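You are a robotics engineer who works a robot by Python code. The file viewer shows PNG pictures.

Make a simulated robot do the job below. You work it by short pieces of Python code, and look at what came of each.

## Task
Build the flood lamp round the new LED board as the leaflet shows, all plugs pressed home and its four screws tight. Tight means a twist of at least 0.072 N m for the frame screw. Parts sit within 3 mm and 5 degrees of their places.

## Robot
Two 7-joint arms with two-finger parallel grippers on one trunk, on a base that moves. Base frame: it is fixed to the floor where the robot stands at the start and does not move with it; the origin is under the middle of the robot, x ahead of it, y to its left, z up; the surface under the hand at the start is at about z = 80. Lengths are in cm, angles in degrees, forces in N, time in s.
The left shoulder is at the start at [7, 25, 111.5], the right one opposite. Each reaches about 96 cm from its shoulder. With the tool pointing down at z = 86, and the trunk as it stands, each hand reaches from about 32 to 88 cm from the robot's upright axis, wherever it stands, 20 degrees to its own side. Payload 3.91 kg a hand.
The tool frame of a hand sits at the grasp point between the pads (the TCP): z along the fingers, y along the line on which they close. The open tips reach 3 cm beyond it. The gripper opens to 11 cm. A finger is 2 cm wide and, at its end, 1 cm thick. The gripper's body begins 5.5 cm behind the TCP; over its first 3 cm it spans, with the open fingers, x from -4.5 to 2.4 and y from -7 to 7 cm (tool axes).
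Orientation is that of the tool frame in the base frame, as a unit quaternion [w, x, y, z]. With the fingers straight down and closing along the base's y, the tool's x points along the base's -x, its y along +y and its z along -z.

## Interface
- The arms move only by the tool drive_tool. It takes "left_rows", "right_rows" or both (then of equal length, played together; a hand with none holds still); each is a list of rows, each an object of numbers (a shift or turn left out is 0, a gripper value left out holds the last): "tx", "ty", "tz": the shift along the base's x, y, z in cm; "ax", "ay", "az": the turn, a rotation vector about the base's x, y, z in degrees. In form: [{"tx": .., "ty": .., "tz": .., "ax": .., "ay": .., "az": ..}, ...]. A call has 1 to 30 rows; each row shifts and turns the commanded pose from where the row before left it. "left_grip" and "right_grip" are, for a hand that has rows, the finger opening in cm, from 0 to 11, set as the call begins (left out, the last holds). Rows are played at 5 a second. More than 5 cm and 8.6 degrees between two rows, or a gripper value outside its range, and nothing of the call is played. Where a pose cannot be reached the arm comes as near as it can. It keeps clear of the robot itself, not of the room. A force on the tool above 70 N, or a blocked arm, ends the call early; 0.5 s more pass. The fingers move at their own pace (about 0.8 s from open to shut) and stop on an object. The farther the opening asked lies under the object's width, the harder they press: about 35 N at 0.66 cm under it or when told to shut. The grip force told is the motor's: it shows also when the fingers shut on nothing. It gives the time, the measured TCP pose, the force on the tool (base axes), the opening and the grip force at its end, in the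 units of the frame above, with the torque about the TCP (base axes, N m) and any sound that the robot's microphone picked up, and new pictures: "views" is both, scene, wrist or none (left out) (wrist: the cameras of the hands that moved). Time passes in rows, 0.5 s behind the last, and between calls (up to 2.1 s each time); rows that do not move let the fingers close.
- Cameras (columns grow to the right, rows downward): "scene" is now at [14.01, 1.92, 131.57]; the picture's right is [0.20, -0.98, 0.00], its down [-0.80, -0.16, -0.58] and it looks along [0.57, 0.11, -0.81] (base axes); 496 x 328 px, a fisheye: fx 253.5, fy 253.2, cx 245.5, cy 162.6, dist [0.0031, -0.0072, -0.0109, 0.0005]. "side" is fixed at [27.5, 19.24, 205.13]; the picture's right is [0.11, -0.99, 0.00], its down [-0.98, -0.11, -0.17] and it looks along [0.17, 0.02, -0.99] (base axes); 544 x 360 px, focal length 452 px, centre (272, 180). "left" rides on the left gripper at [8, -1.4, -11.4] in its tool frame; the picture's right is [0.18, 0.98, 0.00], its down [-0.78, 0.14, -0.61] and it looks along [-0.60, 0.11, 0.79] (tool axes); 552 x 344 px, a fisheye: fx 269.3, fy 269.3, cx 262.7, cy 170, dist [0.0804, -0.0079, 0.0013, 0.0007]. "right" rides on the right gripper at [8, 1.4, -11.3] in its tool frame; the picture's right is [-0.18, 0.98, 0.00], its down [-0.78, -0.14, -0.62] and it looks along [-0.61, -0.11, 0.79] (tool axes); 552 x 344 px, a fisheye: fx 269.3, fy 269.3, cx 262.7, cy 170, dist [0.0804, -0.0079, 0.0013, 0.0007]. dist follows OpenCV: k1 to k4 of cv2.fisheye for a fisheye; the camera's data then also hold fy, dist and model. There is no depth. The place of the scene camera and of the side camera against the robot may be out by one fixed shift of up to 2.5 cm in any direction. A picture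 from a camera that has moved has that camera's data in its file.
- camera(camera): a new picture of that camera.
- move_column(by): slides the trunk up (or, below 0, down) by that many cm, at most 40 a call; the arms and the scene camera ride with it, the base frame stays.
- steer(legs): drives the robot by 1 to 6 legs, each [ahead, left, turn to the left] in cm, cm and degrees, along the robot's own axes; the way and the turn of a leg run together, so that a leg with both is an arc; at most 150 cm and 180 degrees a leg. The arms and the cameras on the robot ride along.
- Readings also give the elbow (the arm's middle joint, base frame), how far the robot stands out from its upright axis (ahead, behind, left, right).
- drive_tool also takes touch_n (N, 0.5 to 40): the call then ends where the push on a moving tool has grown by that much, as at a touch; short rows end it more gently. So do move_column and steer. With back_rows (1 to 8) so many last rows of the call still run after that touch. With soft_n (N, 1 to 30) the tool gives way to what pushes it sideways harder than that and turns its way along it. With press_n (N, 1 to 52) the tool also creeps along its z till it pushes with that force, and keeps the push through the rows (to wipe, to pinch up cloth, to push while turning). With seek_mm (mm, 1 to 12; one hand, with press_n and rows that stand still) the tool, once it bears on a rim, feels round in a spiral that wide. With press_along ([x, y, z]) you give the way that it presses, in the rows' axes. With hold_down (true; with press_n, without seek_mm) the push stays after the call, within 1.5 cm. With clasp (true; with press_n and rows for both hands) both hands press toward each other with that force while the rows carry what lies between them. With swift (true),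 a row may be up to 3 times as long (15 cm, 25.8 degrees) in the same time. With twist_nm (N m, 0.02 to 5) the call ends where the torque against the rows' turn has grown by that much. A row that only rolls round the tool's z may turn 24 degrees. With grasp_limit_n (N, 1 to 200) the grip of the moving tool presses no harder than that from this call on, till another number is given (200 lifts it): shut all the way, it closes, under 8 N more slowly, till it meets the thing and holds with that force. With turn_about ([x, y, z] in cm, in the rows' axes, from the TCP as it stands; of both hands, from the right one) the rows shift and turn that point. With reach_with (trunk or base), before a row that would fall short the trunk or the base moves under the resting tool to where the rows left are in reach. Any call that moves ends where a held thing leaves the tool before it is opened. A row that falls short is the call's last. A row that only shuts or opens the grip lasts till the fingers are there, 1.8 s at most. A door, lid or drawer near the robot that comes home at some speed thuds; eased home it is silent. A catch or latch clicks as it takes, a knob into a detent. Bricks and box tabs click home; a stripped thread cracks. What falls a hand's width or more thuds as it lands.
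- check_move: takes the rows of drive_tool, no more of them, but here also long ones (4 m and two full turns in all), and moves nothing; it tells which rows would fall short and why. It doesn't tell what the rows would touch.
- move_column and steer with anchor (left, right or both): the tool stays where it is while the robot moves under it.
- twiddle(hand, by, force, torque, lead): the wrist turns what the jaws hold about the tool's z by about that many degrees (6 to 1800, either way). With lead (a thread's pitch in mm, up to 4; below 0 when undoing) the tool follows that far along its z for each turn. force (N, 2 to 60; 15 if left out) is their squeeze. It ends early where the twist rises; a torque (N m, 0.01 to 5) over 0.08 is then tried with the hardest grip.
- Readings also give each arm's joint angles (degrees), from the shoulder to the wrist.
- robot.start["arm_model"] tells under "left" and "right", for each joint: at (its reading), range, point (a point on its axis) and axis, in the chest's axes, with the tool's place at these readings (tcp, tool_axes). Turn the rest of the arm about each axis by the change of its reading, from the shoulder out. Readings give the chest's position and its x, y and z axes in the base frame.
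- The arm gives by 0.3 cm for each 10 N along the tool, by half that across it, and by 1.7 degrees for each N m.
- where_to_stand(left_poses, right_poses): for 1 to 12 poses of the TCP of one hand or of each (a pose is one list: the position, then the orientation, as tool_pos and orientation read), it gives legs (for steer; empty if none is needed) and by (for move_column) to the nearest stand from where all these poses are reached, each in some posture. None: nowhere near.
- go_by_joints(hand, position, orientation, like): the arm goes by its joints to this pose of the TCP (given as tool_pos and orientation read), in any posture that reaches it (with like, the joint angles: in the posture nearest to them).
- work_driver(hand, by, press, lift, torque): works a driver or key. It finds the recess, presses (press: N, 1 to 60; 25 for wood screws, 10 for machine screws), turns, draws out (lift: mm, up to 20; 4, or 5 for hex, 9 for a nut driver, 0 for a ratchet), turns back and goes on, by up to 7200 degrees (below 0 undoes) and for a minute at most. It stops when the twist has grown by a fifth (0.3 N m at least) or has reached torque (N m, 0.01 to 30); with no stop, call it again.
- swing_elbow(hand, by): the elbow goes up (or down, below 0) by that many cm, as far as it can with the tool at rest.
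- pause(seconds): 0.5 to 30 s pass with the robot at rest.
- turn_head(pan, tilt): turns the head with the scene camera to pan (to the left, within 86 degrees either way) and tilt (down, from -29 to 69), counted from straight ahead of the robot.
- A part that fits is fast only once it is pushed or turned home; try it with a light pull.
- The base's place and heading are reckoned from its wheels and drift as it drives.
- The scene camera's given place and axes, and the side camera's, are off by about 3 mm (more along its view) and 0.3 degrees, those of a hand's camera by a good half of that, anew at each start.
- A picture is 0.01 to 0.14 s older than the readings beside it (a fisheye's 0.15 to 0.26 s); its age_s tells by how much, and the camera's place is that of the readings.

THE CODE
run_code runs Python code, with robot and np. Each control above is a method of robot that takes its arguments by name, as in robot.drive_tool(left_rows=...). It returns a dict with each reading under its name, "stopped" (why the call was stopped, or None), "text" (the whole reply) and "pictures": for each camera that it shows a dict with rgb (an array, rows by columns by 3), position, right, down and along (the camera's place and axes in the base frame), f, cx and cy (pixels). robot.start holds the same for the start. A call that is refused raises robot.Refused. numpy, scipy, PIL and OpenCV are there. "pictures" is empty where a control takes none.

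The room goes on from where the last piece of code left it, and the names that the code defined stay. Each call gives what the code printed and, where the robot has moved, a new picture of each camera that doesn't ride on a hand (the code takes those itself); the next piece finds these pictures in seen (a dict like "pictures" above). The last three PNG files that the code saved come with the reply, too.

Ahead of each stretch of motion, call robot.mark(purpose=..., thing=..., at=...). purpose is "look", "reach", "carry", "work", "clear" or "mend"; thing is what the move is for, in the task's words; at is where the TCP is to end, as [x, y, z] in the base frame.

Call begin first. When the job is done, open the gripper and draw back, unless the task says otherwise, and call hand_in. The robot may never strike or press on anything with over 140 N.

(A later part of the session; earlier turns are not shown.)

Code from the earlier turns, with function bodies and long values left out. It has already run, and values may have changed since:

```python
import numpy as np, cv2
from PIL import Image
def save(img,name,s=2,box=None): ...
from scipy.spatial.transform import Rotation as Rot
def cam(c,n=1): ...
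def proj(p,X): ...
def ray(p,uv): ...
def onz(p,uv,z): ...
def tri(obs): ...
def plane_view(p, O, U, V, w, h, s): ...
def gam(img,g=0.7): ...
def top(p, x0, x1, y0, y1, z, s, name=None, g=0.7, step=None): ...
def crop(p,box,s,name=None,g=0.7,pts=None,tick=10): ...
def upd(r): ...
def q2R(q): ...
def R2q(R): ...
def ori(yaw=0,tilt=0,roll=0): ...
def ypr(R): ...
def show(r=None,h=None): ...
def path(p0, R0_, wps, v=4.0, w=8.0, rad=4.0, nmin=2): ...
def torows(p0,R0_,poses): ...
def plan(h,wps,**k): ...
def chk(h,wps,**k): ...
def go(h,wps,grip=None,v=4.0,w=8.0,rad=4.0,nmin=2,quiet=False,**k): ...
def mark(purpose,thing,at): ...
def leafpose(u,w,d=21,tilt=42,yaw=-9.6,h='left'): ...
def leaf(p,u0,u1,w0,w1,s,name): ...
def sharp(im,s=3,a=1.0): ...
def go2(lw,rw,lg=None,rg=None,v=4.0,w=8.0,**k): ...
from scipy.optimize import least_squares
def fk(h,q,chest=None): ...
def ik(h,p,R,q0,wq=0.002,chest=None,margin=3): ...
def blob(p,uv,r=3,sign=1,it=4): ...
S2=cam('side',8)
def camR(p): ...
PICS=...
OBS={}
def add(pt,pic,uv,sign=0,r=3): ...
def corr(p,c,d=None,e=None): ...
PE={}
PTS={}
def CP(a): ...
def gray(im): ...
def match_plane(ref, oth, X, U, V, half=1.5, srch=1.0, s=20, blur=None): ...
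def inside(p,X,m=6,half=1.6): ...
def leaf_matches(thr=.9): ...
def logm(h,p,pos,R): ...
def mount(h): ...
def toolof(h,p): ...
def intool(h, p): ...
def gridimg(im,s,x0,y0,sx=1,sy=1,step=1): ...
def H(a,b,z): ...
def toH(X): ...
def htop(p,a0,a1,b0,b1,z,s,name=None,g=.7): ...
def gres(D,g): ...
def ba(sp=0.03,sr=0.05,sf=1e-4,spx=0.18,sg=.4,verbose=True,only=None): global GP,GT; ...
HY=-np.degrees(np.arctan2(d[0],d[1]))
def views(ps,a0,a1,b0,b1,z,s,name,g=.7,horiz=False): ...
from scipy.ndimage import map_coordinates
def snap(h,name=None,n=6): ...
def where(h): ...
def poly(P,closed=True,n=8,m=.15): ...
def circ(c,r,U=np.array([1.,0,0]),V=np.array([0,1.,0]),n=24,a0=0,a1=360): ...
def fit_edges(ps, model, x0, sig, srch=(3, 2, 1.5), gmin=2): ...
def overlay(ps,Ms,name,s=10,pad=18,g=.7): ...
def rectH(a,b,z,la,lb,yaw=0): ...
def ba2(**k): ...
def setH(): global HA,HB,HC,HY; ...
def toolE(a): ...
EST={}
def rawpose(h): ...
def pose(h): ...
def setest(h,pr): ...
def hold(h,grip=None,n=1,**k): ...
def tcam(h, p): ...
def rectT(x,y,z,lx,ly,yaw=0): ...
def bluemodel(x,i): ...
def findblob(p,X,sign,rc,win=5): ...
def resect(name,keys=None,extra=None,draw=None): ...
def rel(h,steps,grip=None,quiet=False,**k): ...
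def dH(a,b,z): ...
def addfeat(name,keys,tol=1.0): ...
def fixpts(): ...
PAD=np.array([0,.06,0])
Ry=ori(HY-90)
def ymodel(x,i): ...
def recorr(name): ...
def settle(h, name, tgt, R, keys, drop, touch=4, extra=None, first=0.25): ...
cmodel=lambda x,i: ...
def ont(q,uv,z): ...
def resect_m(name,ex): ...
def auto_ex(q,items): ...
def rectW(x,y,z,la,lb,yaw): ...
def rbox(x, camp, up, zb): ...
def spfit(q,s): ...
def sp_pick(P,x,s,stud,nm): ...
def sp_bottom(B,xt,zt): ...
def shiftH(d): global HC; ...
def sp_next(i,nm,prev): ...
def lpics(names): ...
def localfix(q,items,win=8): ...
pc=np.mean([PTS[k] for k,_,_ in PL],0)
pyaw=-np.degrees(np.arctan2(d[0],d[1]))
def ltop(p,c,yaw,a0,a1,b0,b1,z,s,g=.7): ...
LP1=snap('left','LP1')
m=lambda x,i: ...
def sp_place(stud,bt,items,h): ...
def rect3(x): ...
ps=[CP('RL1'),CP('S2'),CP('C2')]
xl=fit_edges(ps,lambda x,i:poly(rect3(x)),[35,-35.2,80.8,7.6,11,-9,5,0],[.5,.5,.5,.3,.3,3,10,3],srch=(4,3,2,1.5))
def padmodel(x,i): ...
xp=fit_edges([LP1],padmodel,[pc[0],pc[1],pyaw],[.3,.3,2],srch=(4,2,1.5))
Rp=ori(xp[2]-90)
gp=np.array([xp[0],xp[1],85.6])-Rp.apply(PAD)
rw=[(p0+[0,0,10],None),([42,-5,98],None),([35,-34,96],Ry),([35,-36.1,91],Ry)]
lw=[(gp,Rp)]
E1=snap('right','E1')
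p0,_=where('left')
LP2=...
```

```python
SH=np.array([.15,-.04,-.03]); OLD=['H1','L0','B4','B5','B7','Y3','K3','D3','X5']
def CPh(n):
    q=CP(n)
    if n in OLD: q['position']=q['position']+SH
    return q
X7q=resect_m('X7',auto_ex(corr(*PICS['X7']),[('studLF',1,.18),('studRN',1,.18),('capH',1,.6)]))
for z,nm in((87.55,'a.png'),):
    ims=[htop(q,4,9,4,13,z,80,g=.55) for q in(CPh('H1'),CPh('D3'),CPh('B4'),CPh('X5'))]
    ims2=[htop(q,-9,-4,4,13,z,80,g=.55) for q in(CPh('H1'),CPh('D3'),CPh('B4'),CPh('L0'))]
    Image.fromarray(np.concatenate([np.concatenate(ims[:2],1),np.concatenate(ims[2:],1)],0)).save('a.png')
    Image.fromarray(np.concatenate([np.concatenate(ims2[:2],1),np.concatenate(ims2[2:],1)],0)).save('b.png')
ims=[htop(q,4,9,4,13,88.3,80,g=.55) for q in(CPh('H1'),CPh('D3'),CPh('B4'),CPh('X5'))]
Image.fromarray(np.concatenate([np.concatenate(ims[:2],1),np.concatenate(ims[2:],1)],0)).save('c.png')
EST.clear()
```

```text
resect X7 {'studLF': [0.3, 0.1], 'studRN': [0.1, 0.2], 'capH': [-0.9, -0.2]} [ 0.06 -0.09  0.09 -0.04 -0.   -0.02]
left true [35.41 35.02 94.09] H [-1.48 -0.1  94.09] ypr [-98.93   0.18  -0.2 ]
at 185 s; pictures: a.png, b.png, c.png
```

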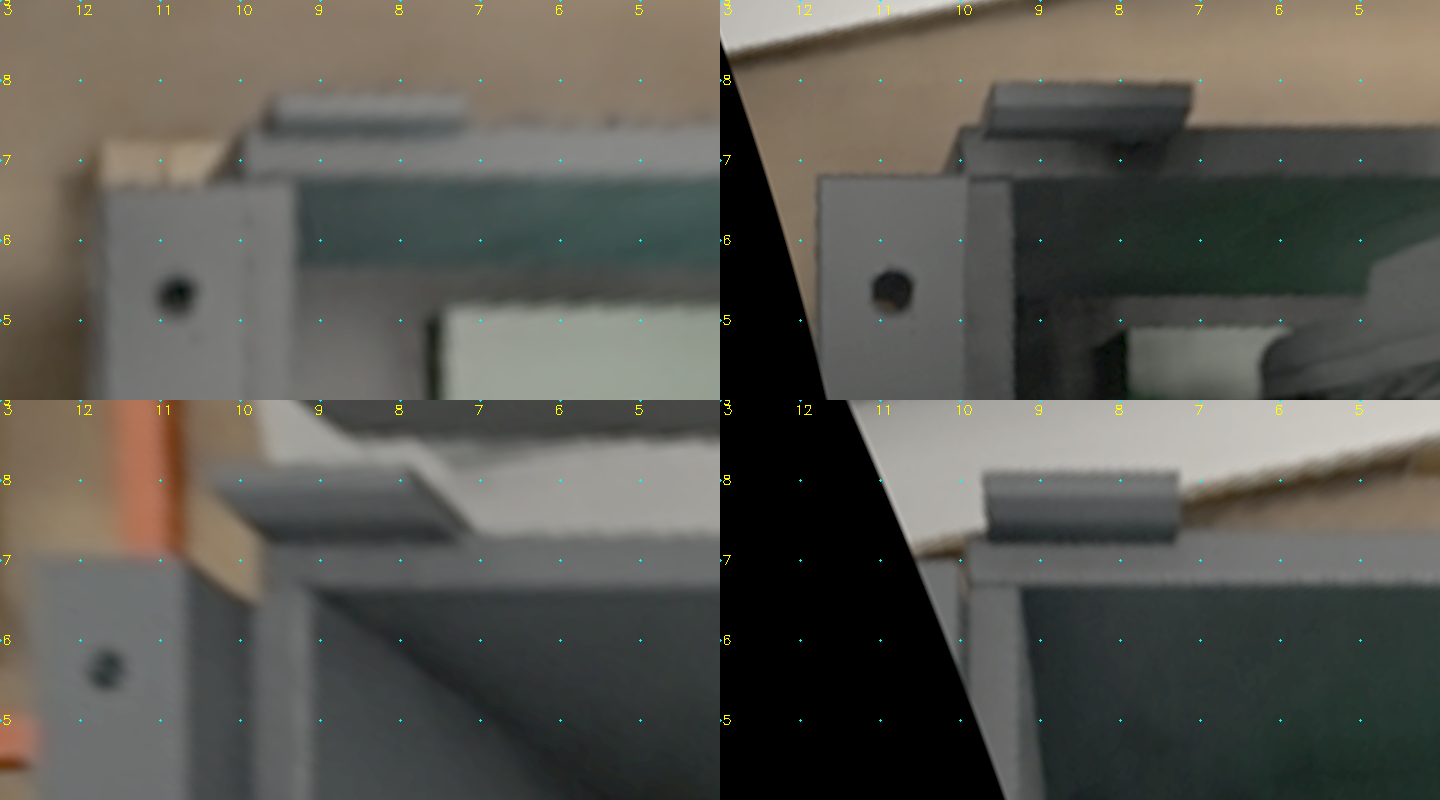

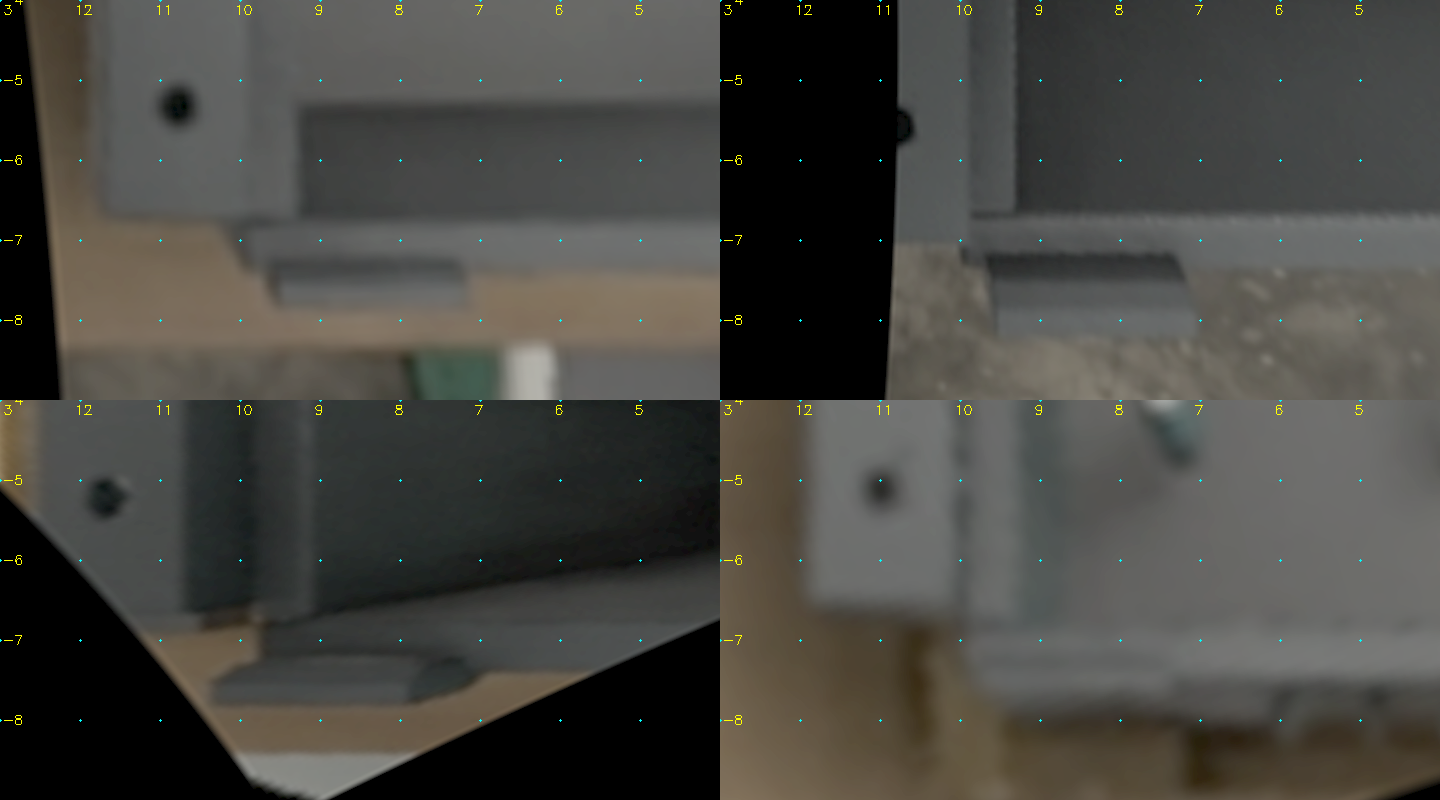

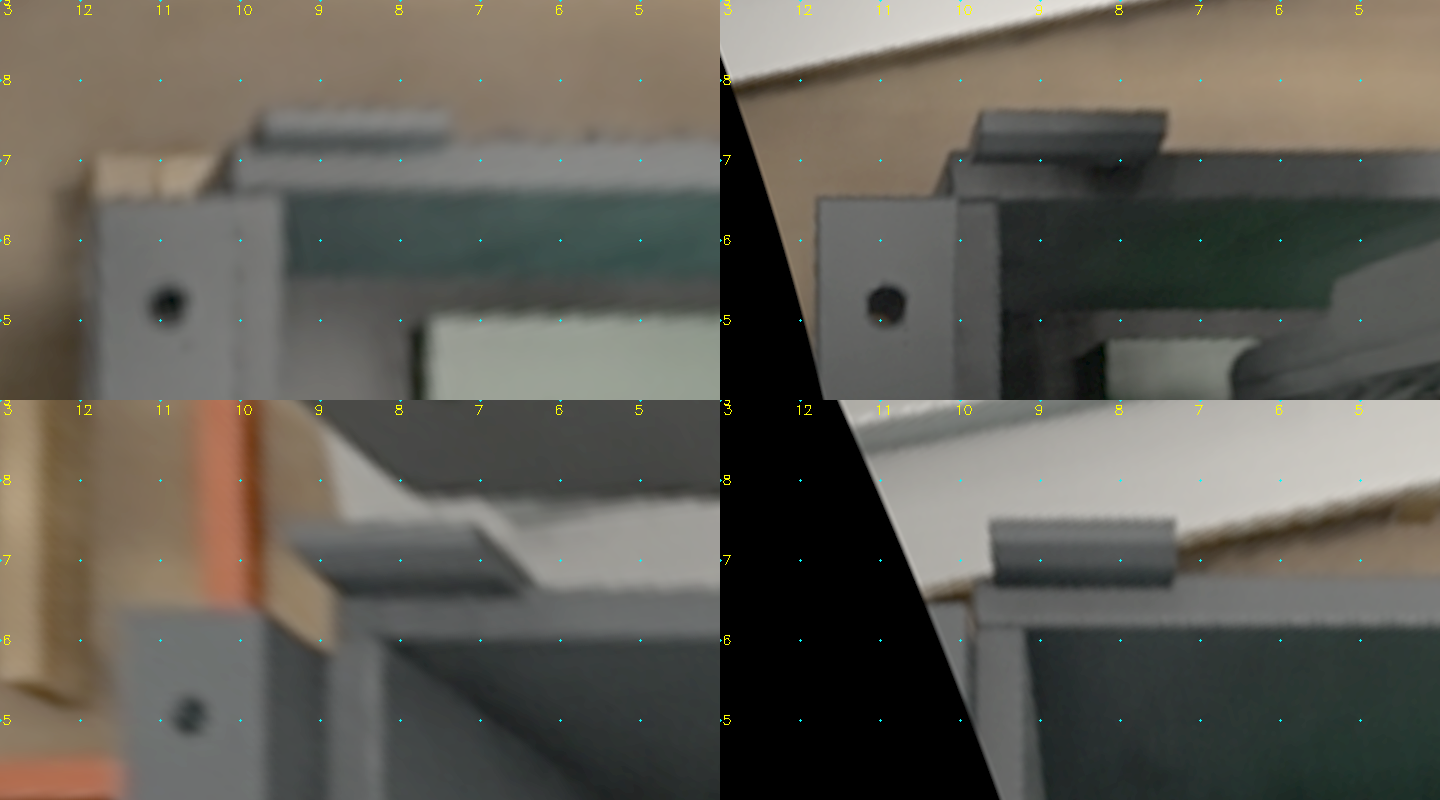

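```python
def plT(x,i=0):
    z=x[3]; O=rectT(x[0],x[1],z,17.2,9.2,x[2]); T=rectT(x[0],x[1],z-.78,10.5,4.0,x[2]); Hh=rectT(x[0],x[1],z,15.2,7.2,x[2])
    return np.concatenate([poly(O[[3,0]],False,m=.05,n=16)[9:],poly(O[[1,2]],False,m=.05,n=16)[:7],poly(T[[0,1]],False),circ(Hh[0],.34,n=10)])
qt=tcam('left',LP2); tp=fit_edges([qt],plT,[0,.06,0,3.0],[.3,.3,2,.1],srch=(5,2,1.5))
p0,_=pose('left')
mark('carry','steel plate',H(0,0,88.05))
hv=H(0,0,90.6)-Ry.apply([tp[0],tp[1],0])
go('left',[(p0+[0,0,10.5],None),(hv+[0,0,4],Ry),(hv,Ry)],rad=2.5,v=3)
LP3=snap('left','LP3'); qt=tcam('left',LP3); tp2=fit_edges([qt],plT,tp,[.3,.3,2,.1],srch=(3,2,1.5))
overlay([qt],[plT(tp2)],'a.png',s=5); save(gam(LP3['rgb']),'b.png',2.5)
```

```text
fit [-0.044  0.024  0.073  2.872] n 30 / 32 rms 0.43
left [36.68, 34.95, 90.52] ypr [-9.908e+01 -4.100e-01  5.000e-02] F [-0.5, 0.9, -2.0] M [0.02, 0.01, 0.01] w 3.97 g 33.2 J [64.4, 81.9, -67.1, 138.4, 85.3, -91.2, -43.2] elb [13.88, 64.32, 108.92]
 t 187.7 stopped None ["left joints allow a turn about the tool's z of: [120.0, -210.0]"]
fit [-0.04   0.025  0.11   2.844] n 31 / 32 rms 0.3
at 188 s; pictures: scene, side, a.png, b.png
```

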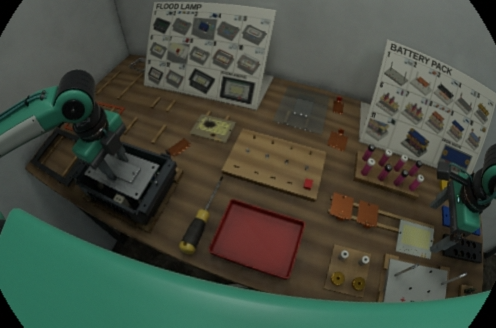

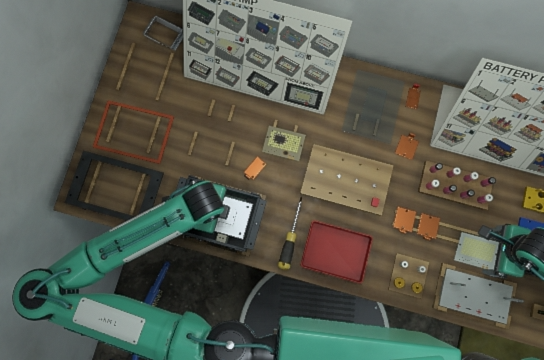

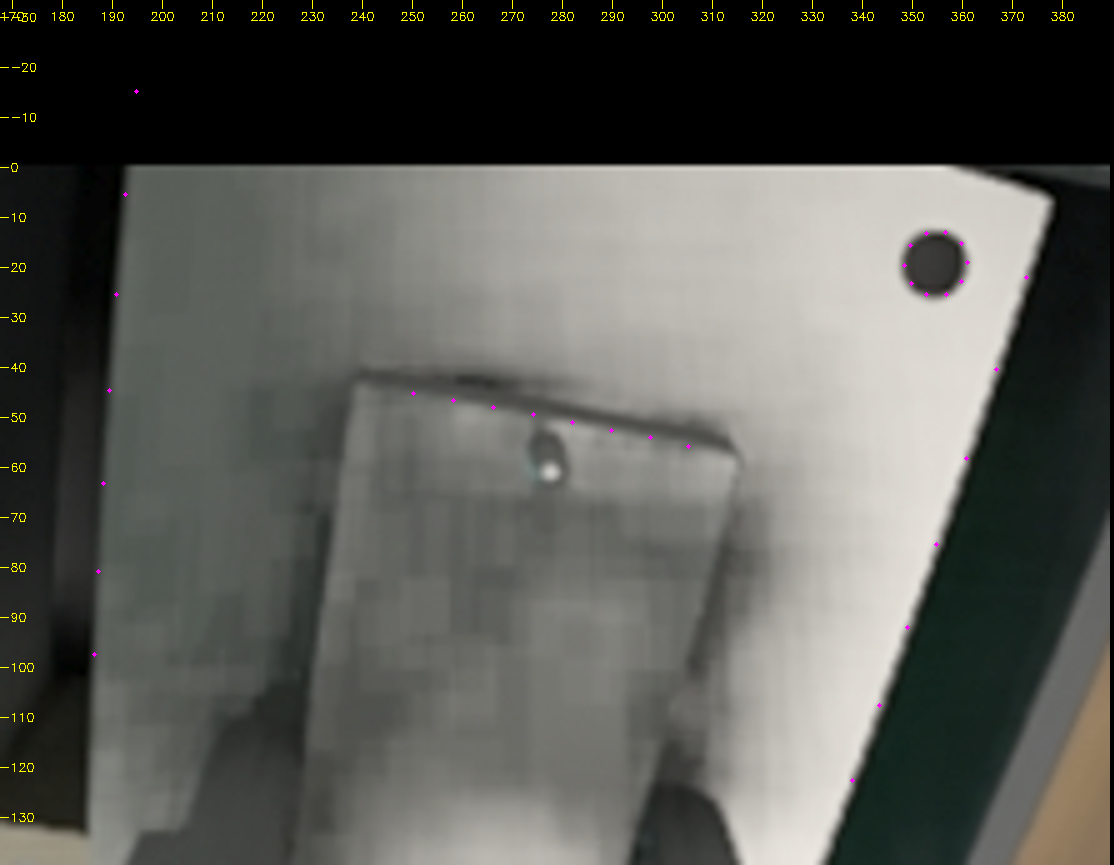

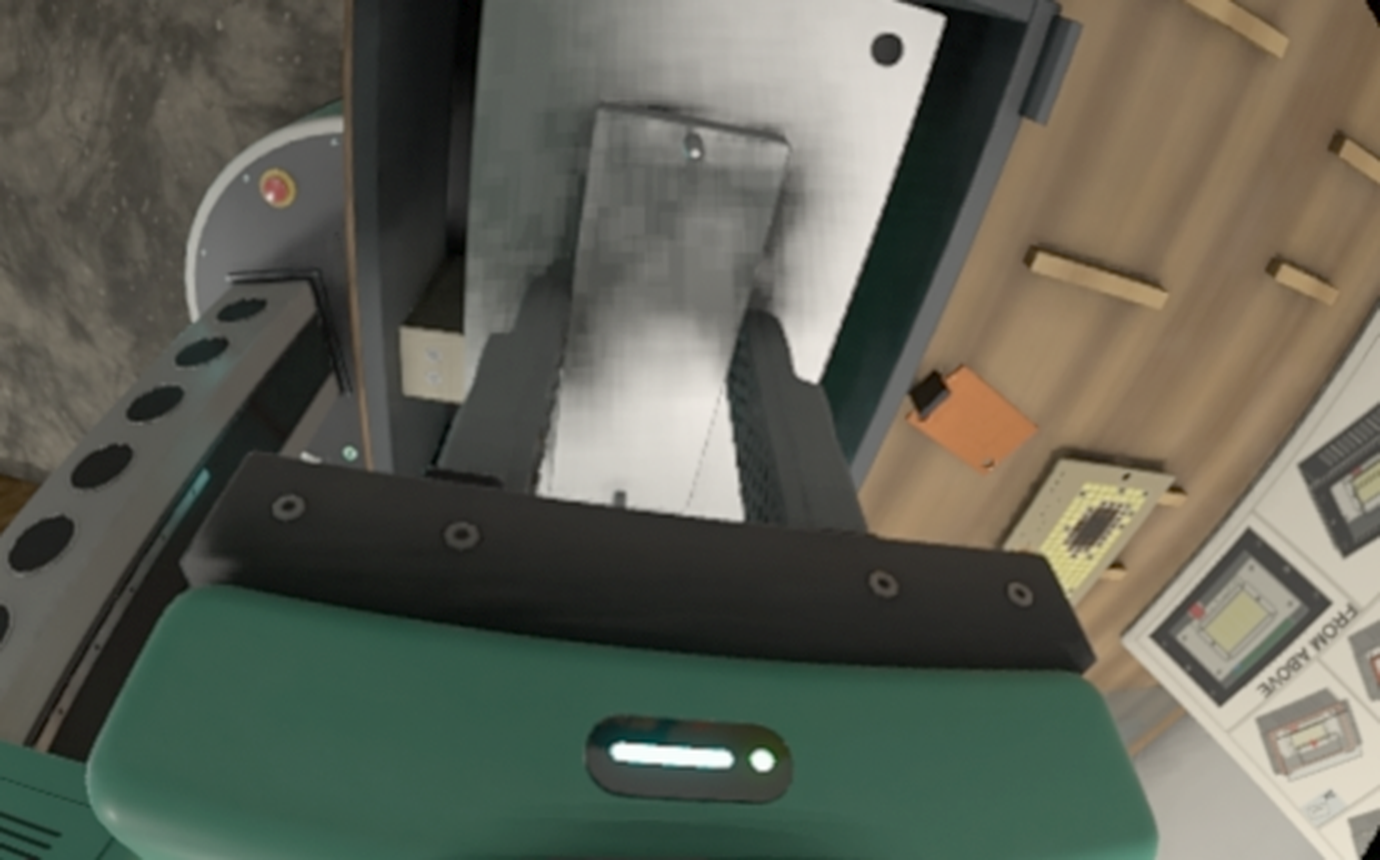

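```python
ps=[CPh('K3'),CPh('Y3'),CP('SP4')]
post=fit_edges(ps,lambda x,i:poly(rectH(x[0],x[1],x[2],x[3],x[4])),[-5.78,-3,86.13,2.0,2.4],[.2,.2,.2,.2,.2])
def seg(a0,b0,z0,a1,b1,z1,n=8): return poly([H(a0,b0,z0),H(a1,b1,z1)],False,n=n,m=.05)
def resect_e(name,M,ex=(),srch=(5,2.5,1.5),draw=None,sp=.12,sr=.12):
    p,h=PICS[name]; e=np.zeros(6)
    for sr_ in srch:
        q=corr(p,h,e=e); uv=proj(q,M[:,:3]); t=proj(q,M[:,:3]+.01*M[:,3:])-uv; t/=np.linalg.norm(t,axis=1)[:,None]; nn=np.stack([-t[:,1],t[:,0]],1)
        s=np.arange(-sr_-.5,sr_+.51,.1); Q=uv[:,None]+s[None,:,None]*nn[:,None]
        pr=np.stack([map_coordinates(p['rgb'][...,c].astype(float),[Q[...,1],Q[...,0]],order=3,mode='nearest') for c in range(3)],-1)
        g=np.linalg.norm(pr[:,10:]-pr[:,:-10],axis=-1); j=g.argmax(1)
        ok=(j>0)&(j<g.shape[1]-1)&(g.max(1)>2)&(uv.min(1)>2)&(uv[:,0]<p['rgb'].shape[1]-3)
        T=uv+s[5:-5][j][:,None]*nn
        def f(e):
            q=corr(p,h,e=e)
            return np.concatenate([((proj(q,M[:,:3])-T)*nn).sum(1)*ok/.5]+[(proj(q,X)-u)/.3 for _,X,u in ex]+[e/np.array([sp]*3+[sr]*3)])
        e=least_squares(f,e,loss='soft_l1').x
    r=f(e)[:len(M)]*.5; PE[name]=e; print('resect',name,ok.sum(),'/',len(M),'rms',np.sqrt((r**2).sum()/ok.sum()).round(2),e.round(2))
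    q=CP(name); q['tool']=toolE(name); setest(h,q['tool']); where(h)
    if draw: overlay([q],[M],draw,s=4,pad=10,g=.55)
    return q
def postM(): 
    R_=rectH(*post); return np.concatenate([poly(R_[[3,0]],False,n=5)[:3],poly(R_[[1,2]],False,n=5)[2:],poly(R_[[2,3]],False,n=5)])
def rimM(): return np.concatenate([seg(6.73,-2,87.45,6.73,8,87.45),seg(7.35,-2,87.45,7.35,7,87.45),seg(-6.73,-2,87.45,-6.73,7,87.45),seg(7.6,7.5,88.2,7.6,9.4,88.2,4),seg(7.3,7.3,88.2,7.55,7.3,88.2,3),seg(7.3,9.65,88.2,7.55,9.65,88.2,3),postM()])
q=resect_e('LP3',rimM(),draw='a.png')
p,Rn=pose('left'); c=p+Rn.apply([tp2[0],tp2[1],tp2[3]]); print(toH(c),ypr(Rn)[0]+90-tp2[2]-HY)
```

```text
fit [-5.806 -3.001 86.074  1.941  2.388] n 96 / 96 rms 0.22
resect LP3 45 / 45 rms 0.44 [ 0.4  -0.03 -0.16 -0.06  0.64 -0.04]
left true [37.05 35.06 90.5 ] H [ 0.13  0.19 90.5 ] ypr [-99.    -0.33  -0.51]
[ 0.13165626  0.16922665 87.66014664] -0.023433306719853775
at 188 s; pictures: a.png
```

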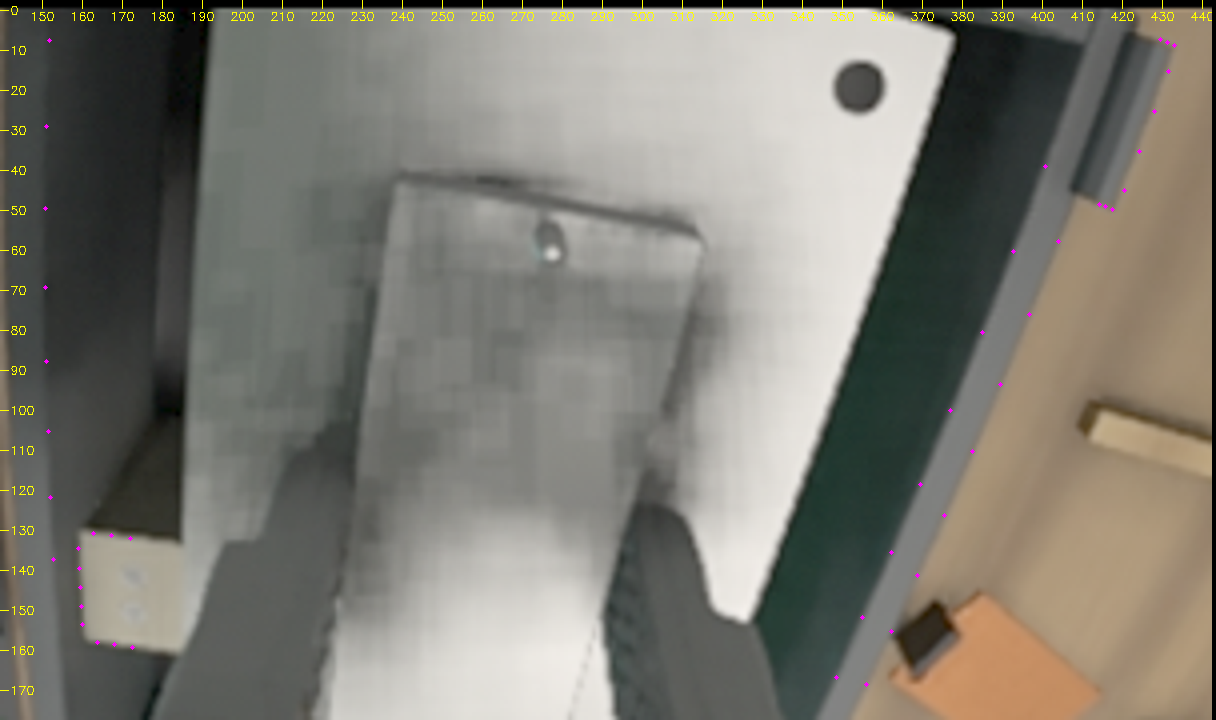

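```python
ps=[CPh('H1'),CPh('K3'),CPh('D3'),CPh('Y3'),CP('SP4')]
rng=[(-7,7),(-1,6),(2,7),(-4,3),(-7,-3)]
def rm(x,i):
    b0,b1=rng[i]; return np.concatenate([seg(x[0],b0,x[4],x[0],b1,x[4]),seg(x[1],b0,x[4],x[1],b1,x[4]),seg(x[2],b0,x[4],x[2],b1,x[4]),seg(x[3],b0,x[4],x[3],b1,x[4])])
rim=fit_edges(ps,rm,[6.73,7.35,-6.73,-7.35,87.45],[.2]*5)
def rimM(): return np.concatenate([seg(rim[0],-2,rim[4],rim[0],8,rim[4]),seg(rim[1],-2,rim[4],rim[1],7,rim[4]),seg(rim[2],-2,rim[4],rim[2],7,rim[4]),seg(rim[3],-2,rim[4],rim[3],7,rim[4]),seg(7.3,7.3,88.2,7.55,7.3,88.2,3),seg(7.3,9.65,88.2,7.55,9.65,88.2,3),postM()])
for sr in(.12,.03):
    q=resect_e('LP3',rimM(),draw='a.png',sr=sr)
    p,Rn=pose('left'); c=p+Rn.apply([tp2[0],tp2[1],tp2[3]]); print(toH(c),ypr(Rn)[0]+90-tp2[2]-HY)
print(toH(rawpose('left')[0]))
```

```text
fit [ 6.829  7.458 -6.805 -7.472 87.431] n 154 / 160 rms 0.46
resect LP3 48 / 49 rms 0.32 [ 0.21 -0.03 -0.03 -0.02  0.04 -0.01]
left true [36.97 35.07 90.63] H [6.000e-02 1.900e-01 9.063e+01] ypr [-9.897e+01 -4.700e-01  7.000e-02]
[ 0.08918706  0.17271597 87.78308732] 0.006566693280147362
resect LP3 48 / 49 rms 0.33 [ 0.19 -0.04 -0.03 -0.    0.   -0.  ]
left true [36.97 35.07 90.63] H [6.000e-02 1.900e-01 9.063e+01] ypr [-98.96  -0.49   0.11]
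[8.64309170e-02 1.70161820e-01 8.77831669e+01] 0.016566693280152478
[-0.17554088  0.1071533  90.58990985]
at 188 s; pictures: a.png
```

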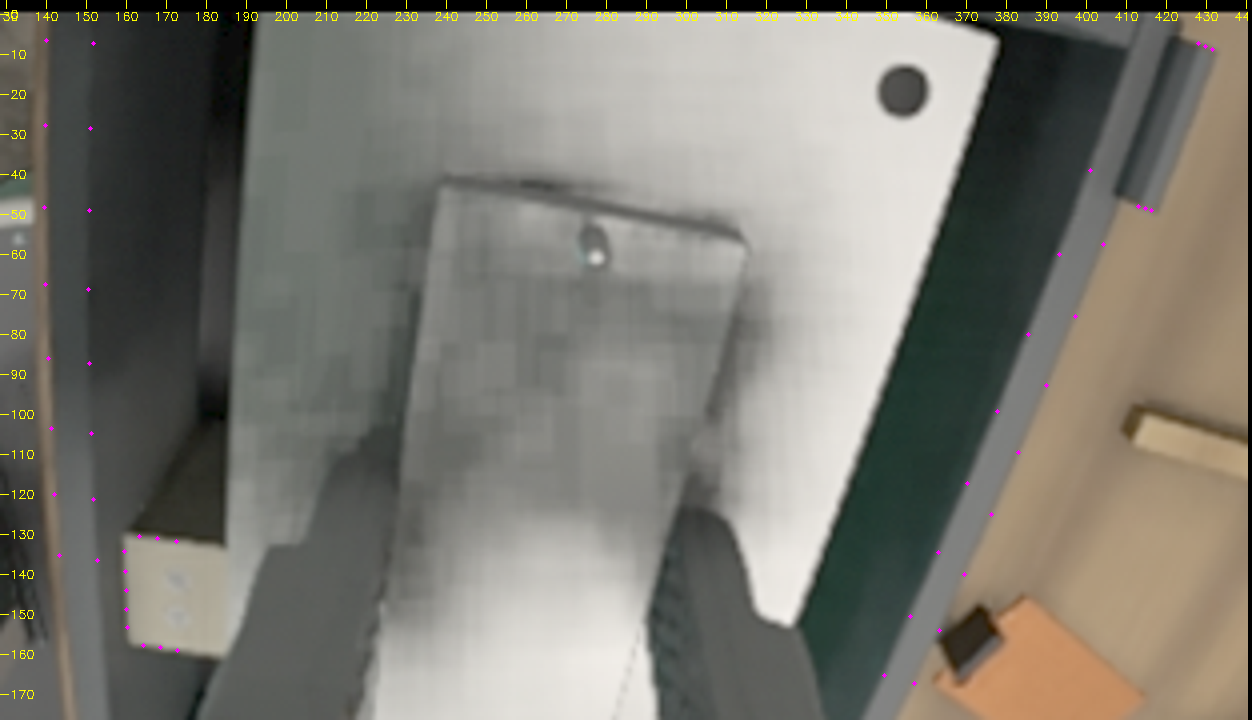

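```python
Rt=ori(HY-90+tp2[2]); off=np.array([tp2[0],tp2[1],tp2[3]])
go('left',[(H(0.01,0.02,86.45)-Rt.apply(off),Rt)],v=.8)
LP4=snap('left','LP4'); q=resect_e('LP4',rimM(),sr=.08)
p,Rn=pose('left'); c=p+Rn.apply(off); print(toH(c),ypr(Rn)[0]+90-tp2[2]-HY)
crop(LP4,(330,0,380,40),14,'a.png',pts=[proj(q,PTS['studLF'])]);
```

```text
left [36.86, 34.97, 89.37] ypr [-9.892e+01 -1.000e-02  1.600e-01] F [0.1, -0.5, -2.0] M [0.02, -0.02, 0.0] w 3.97 g 32.6 J [62.8, 81.9, -68.1, 138.2, 83.5, -89.2, -43.4] elb [13.91, 63.91, 108.68]
 t 188.8 stopped None ["left joints allow a turn about the tool's z of: [120.0, -210.0]"]
resect LP4 49 / 49 rms 0.28 [ 0.26 -0.    0.09 -0.    0.01 -0.02]
left true [37.   34.91 89.33] H [1.100e-01 3.000e-02 8.933e+01] ypr [-9.899e+01  7.000e-02  2.100e-01]
[ 1.50336325e-01 -8.92508304e-03  8.64863624e+01] -0.013433306719848659
at 189 s; pictures: scene, side, a.png
```

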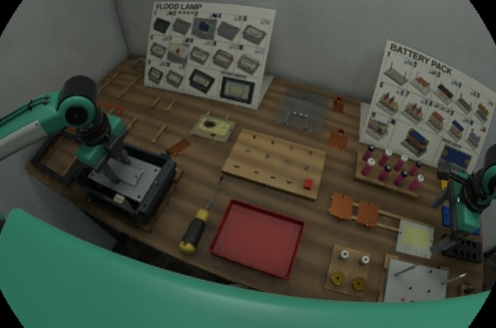

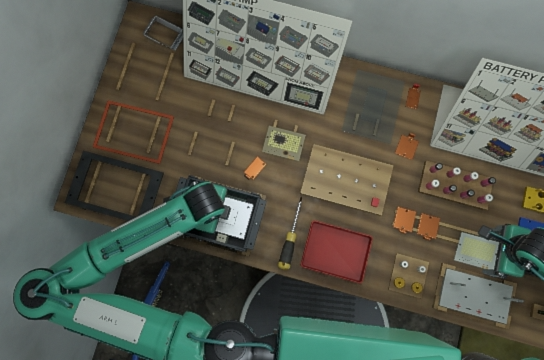

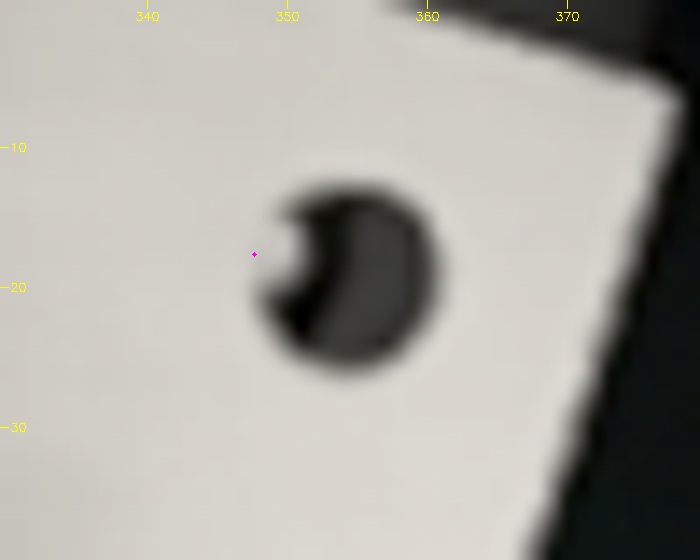

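```python
r=rel('left',[dH(-.14,0,-.12),dH(0,0,-.15)]+[dH(0,0,-.22)]*8,touch_n=5)
LP5=snap('left','LP5'); q=resect_e('LP5',rimM(),sr=.08)
p,Rn=pose('left'); c=p+Rn.apply(off); print(toH(c))
crop(LP5,(330,0,380,40),14,'a.png',pts=[proj(q,PTS['studLF'])]);
```

```text
left [36.61, 34.96, 88.05] ypr [-99.08   0.34  -0.14] F [-0.2, 0.6, -0.9] M [0.0, 0.0, 0.05] w 3.97 g 33.3 J [61.3, 81.6, -69.0, 137.9, 81.9, -87.9, -43.4] elb [14.22, 64.4, 108.61]
 t 191.0 stopped stopped in row 8 (left hand): the force on the tool changed by as much as was asked; the commanded pose now lies on the row's line, as far along as the tool got ["left joints allow a turn about the tool's z of: [120.0, -210.0]", "stopped in row 8 (left hand): the force on the tool changed by as much as was asked; the commanded pose now lies on the row's line, as far along as the tool got"]
resect LP5 47 / 49 rms 0.31 [ 0.14 -0.11 -0.01  0.    0.02  0.01]
left true [36.88 34.89 87.96] H [-0.   -0.   87.96] ypr [-99.08   0.19  -0.17]
[ 1.55953227e-02 -5.13595951e-02  8.51189369e+01]
at 191 s; pictures: scene, side, a.png
```

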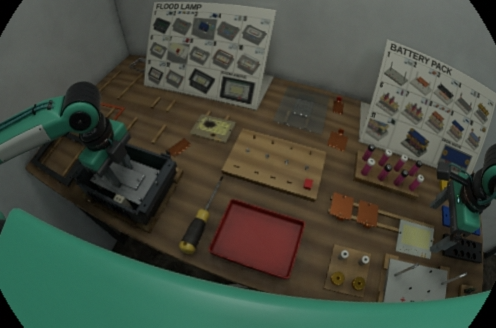

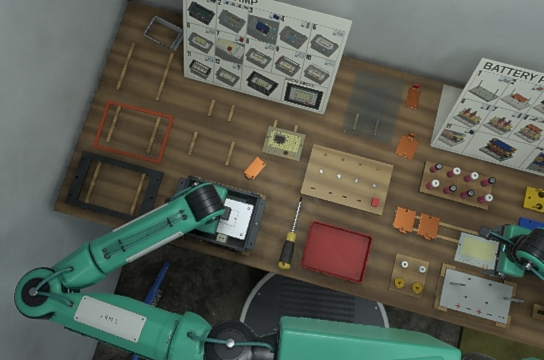

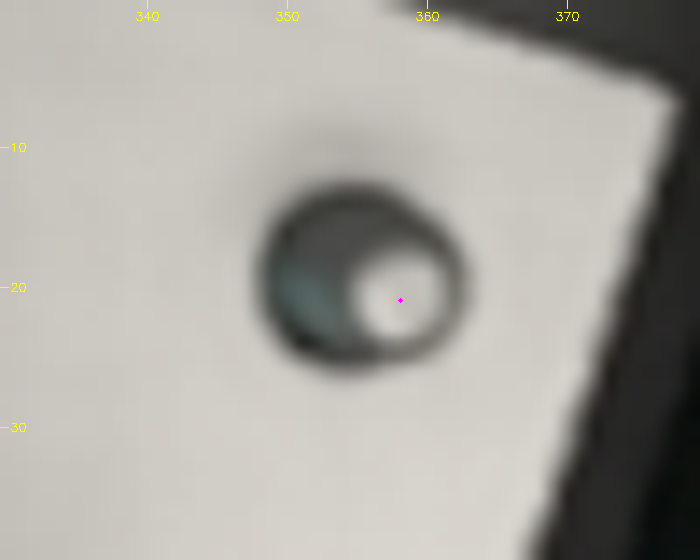

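```python
E1=snap('right','E1')
for a,b in [((302,15),(306,64)),((315,137.5),(220.5,78)),((234,142.5),(207.5,15.5))]: print(tri([(E1,a),(CP('RL1'),b)]))
h1=blob(E1,(259,26.3),4,-1); h2=blob(E1,(278.5,135),4,-1)
print(tri([(E1,h1),(CP('RL1'),OBS['led1']['RL1'])]),tri([(E1,h2),(CP('RL1'),OBS['led2']['RL1'])]))
crop(E1,(190,0,340,160),7,'a.png')
a=crop(CP('LF1'),(410,0,510,60),8,g=.55); b=crop(CP('LF2'),(440,55,540,135),8,g=.55); c=crop(S2,(130,5,200,65),8)
Hh=max(i.shape[0] for i in(a,b,c)); Image.fromarray(np.concatenate([np.pad(i,((0,Hh-i.shape[0]),(0,4),(0,0))) for i in(a,b)],1)).save('b.png')
ims=[top(p,80,97,50,68,z,28) for z in (80.1,82) for p in(CP('S2'),CP('LF1'),CP('LF2'))]
Image.fromarray(np.concatenate([np.concatenate(ims[:3],1),np.concatenate(ims[3:],1)],0)).save('c.png')
```

```text
(array([ 39.74704749, -31.40016184,  80.73952026]), [array([1.1, 0.6]), array([ 0.4, -0.7])])
(array([ 37.95949374, -42.27598807,  80.98977591]), [array([0.3, 0.1]), array([ 0.1, -0.3])])
(array([ 30.18004109, -40.89370662,  79.89778434]), [array([0.6, 0.3]), array([ 0.2, -0.5])])
(array([ 36.28145788, -31.32413233,  80.49725922]), [array([0.9, 0.6]), array([ 0.4, -0.5])]) (array([ 34.70661176, -41.25976795,  80.55448815]), [array([0.4, 0.2]), array([ 0.1, -0.3])])
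at 191 s; pictures: a.png, b.png, c.png
```

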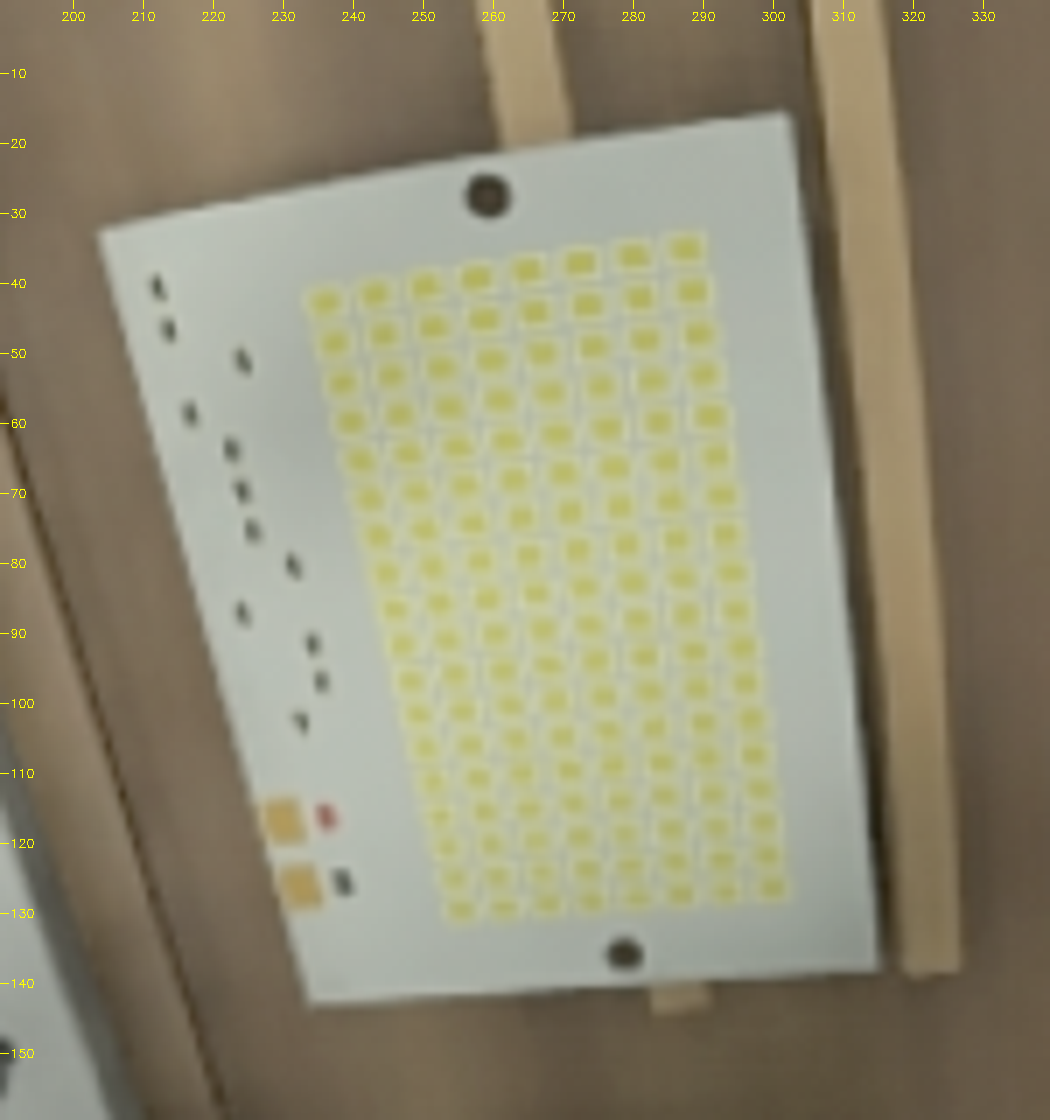

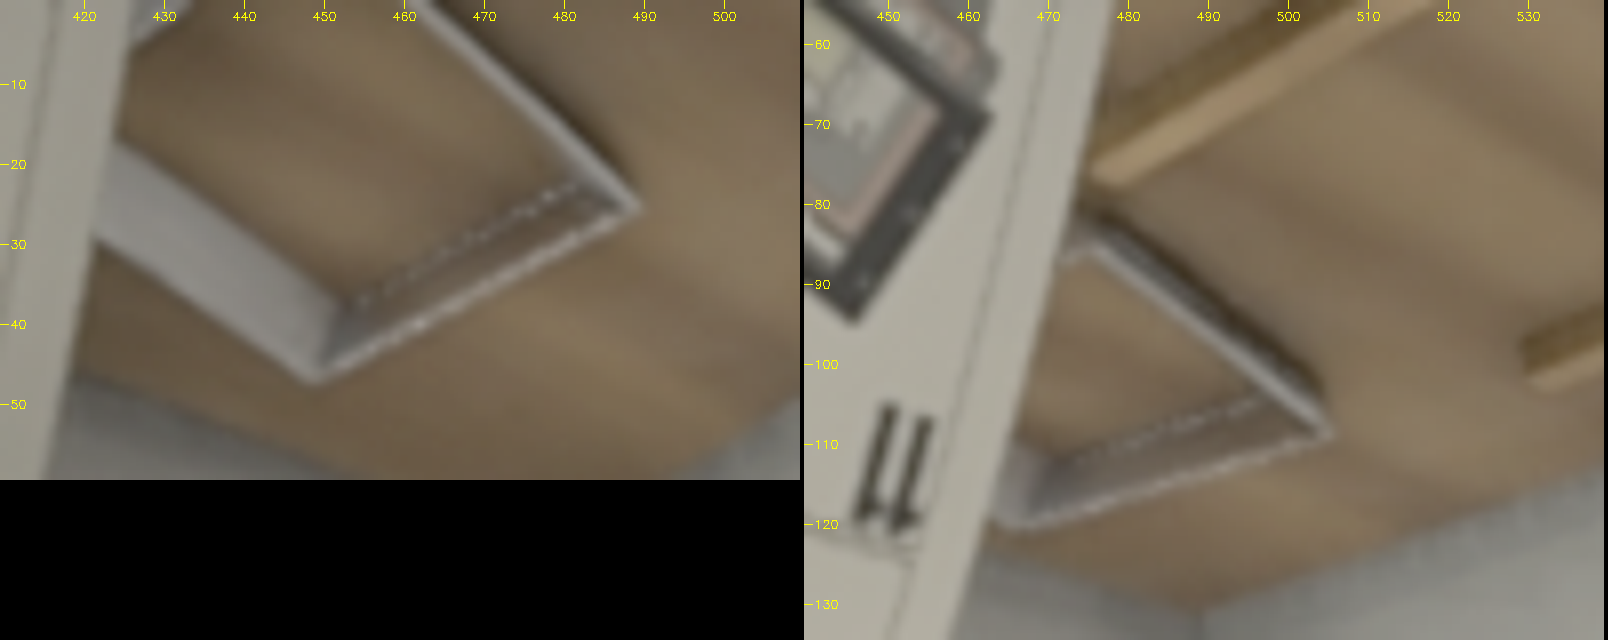

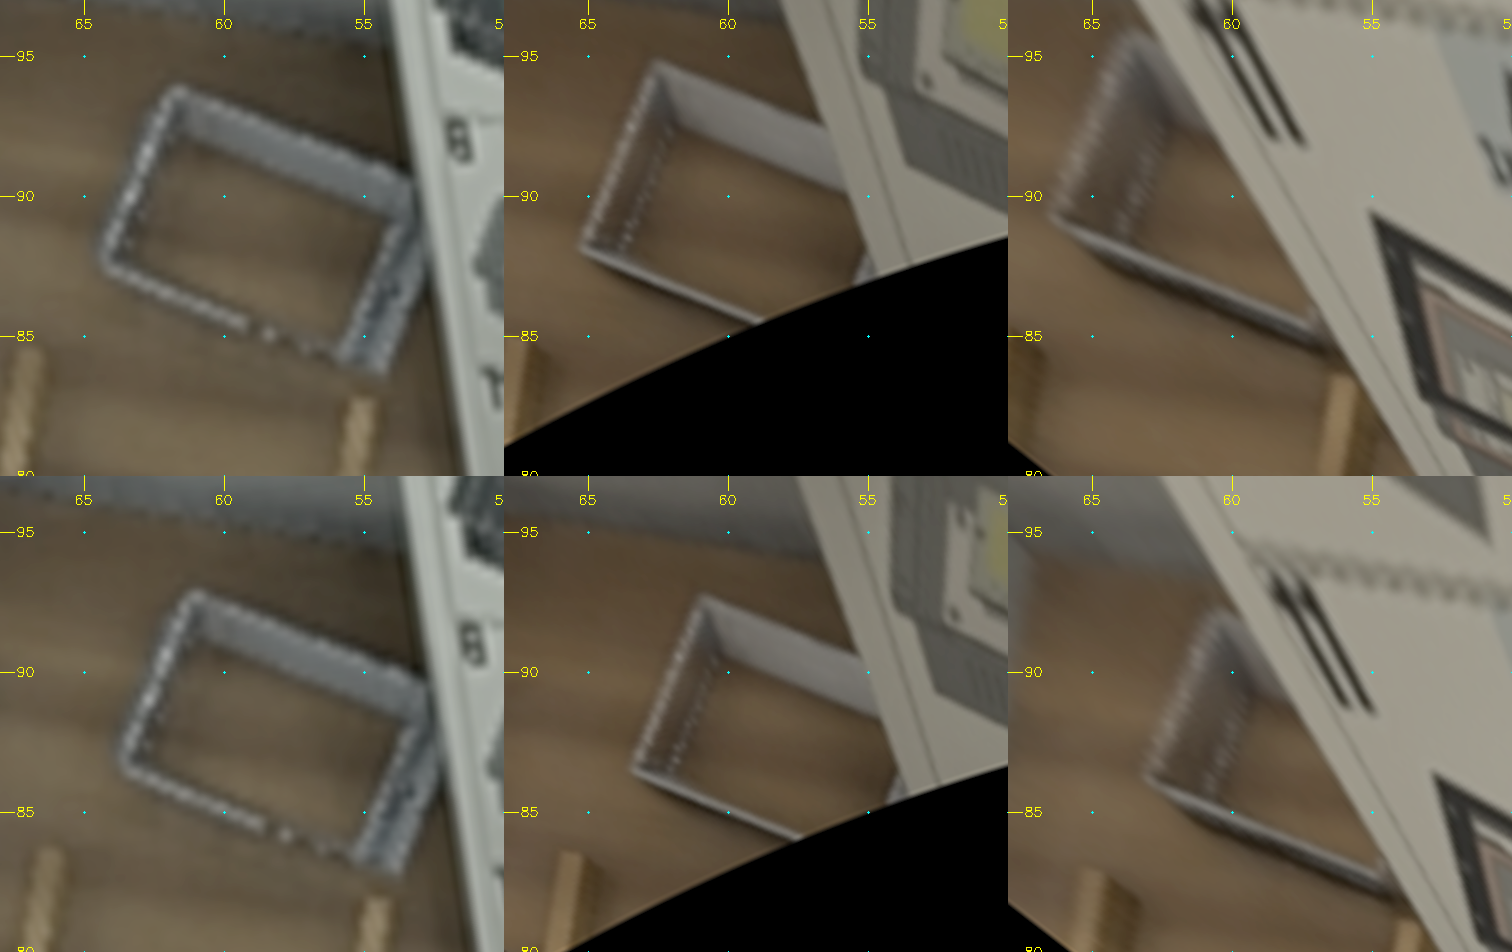

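```python
for k,uv,r_ in(('led1',h1,4),('led2',h2,4)): OBS[k]['E1']=uv
for k,a,b in [('ledFL',(302.3,15.3),(306,64)),('ledFR',(315.2,138),(220.5,78.2)),('ledNR',(233.8,143),(207.3,15.5))]: OBS[k]={'E1':np.array(a),'RL1':np.array(b)}
OBS['ledFL']['S2']=np.array([461,231.5]); OBS['ledFR']['S2']=np.array([500.7,242.3]); OBS['ledNR']['S2']=np.array([493.3,270.5])
# single-view shape fit: the two holes are 9.9 apart like the plate's pins
def ledpts(x):
    R=Rot.from_euler('ZYX',[x[3],-x[4],x[5]],degrees=True); c=np.array(x[:3])
    C=c+R.apply([[x[6],x[8]/2,0],[x[6],-x[8]/2,0],[-x[7],-x[8]/2,0],[-x[7],x[8]/2,0]])
    return C,c+R.apply([[0,4.95,0],[0,-4.95,0]]),R
def ledM(x,i):
    C,Hh,R=ledpts(x); return np.concatenate([poly(C)]+[circ(h,x[9],R.apply([1,0,0]),R.apply([0,1,0]),n=10) for h in Hh])
xl=fit_edges([E1],ledM,[35.5,-36.25,80.8,-9,8,0,3.3,4.5,10.8,.25],[.3,.3,.5,2,5,2,.3,.3,.3,.1],srch=(4,2,1.5))
print(ledpts(xl)[0].round(2))
overlay([E1],[ledM(xl,0)],'a.png',s=6)
Image.fromarray(ltop(E1,xl[:2],xl[3],-12,13,-9,9,80.7,50)).save('b.png')
print('column',tri([(CPh('X5'),(129,110)),(CPh('H1'),(137,108))]),tri([(CPh('X5'),(142,160)),(CP('SP4'),(196,163))]))
print(robot.where_to_stand(left_poses=[[88,57.9,83.8]+R2q(ori(-112)),[88,57.9,92]+R2q(ori(-112))])['text'])
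```

```text
fit [ 35.492 -36.097  80.964  -8.906  10.262  -0.217   3.364   4.602  10.815
   0.248] n 52 / 52 rms 0.14
[[ 39.6  -31.27  81.54]
 [ 37.92 -41.95  81.58]
 [ 30.18 -40.74  80.16]
 [ 31.86 -30.05  80.12]]
column (array([ 5.44960601, 18.6587778 , 47.64339804]), [array([0. , 0.2]), array([-0. , -0.2])]) (array([-2.30322796, -5.29537575, 34.00624826]), [array([-0.7,  0.1]), array([ 0.6, -0.3])])
legs: [[22.5, 15.0, 0.0]]
by: 0.0
at 191 s; pictures: scene, side, a.png, b.png
```

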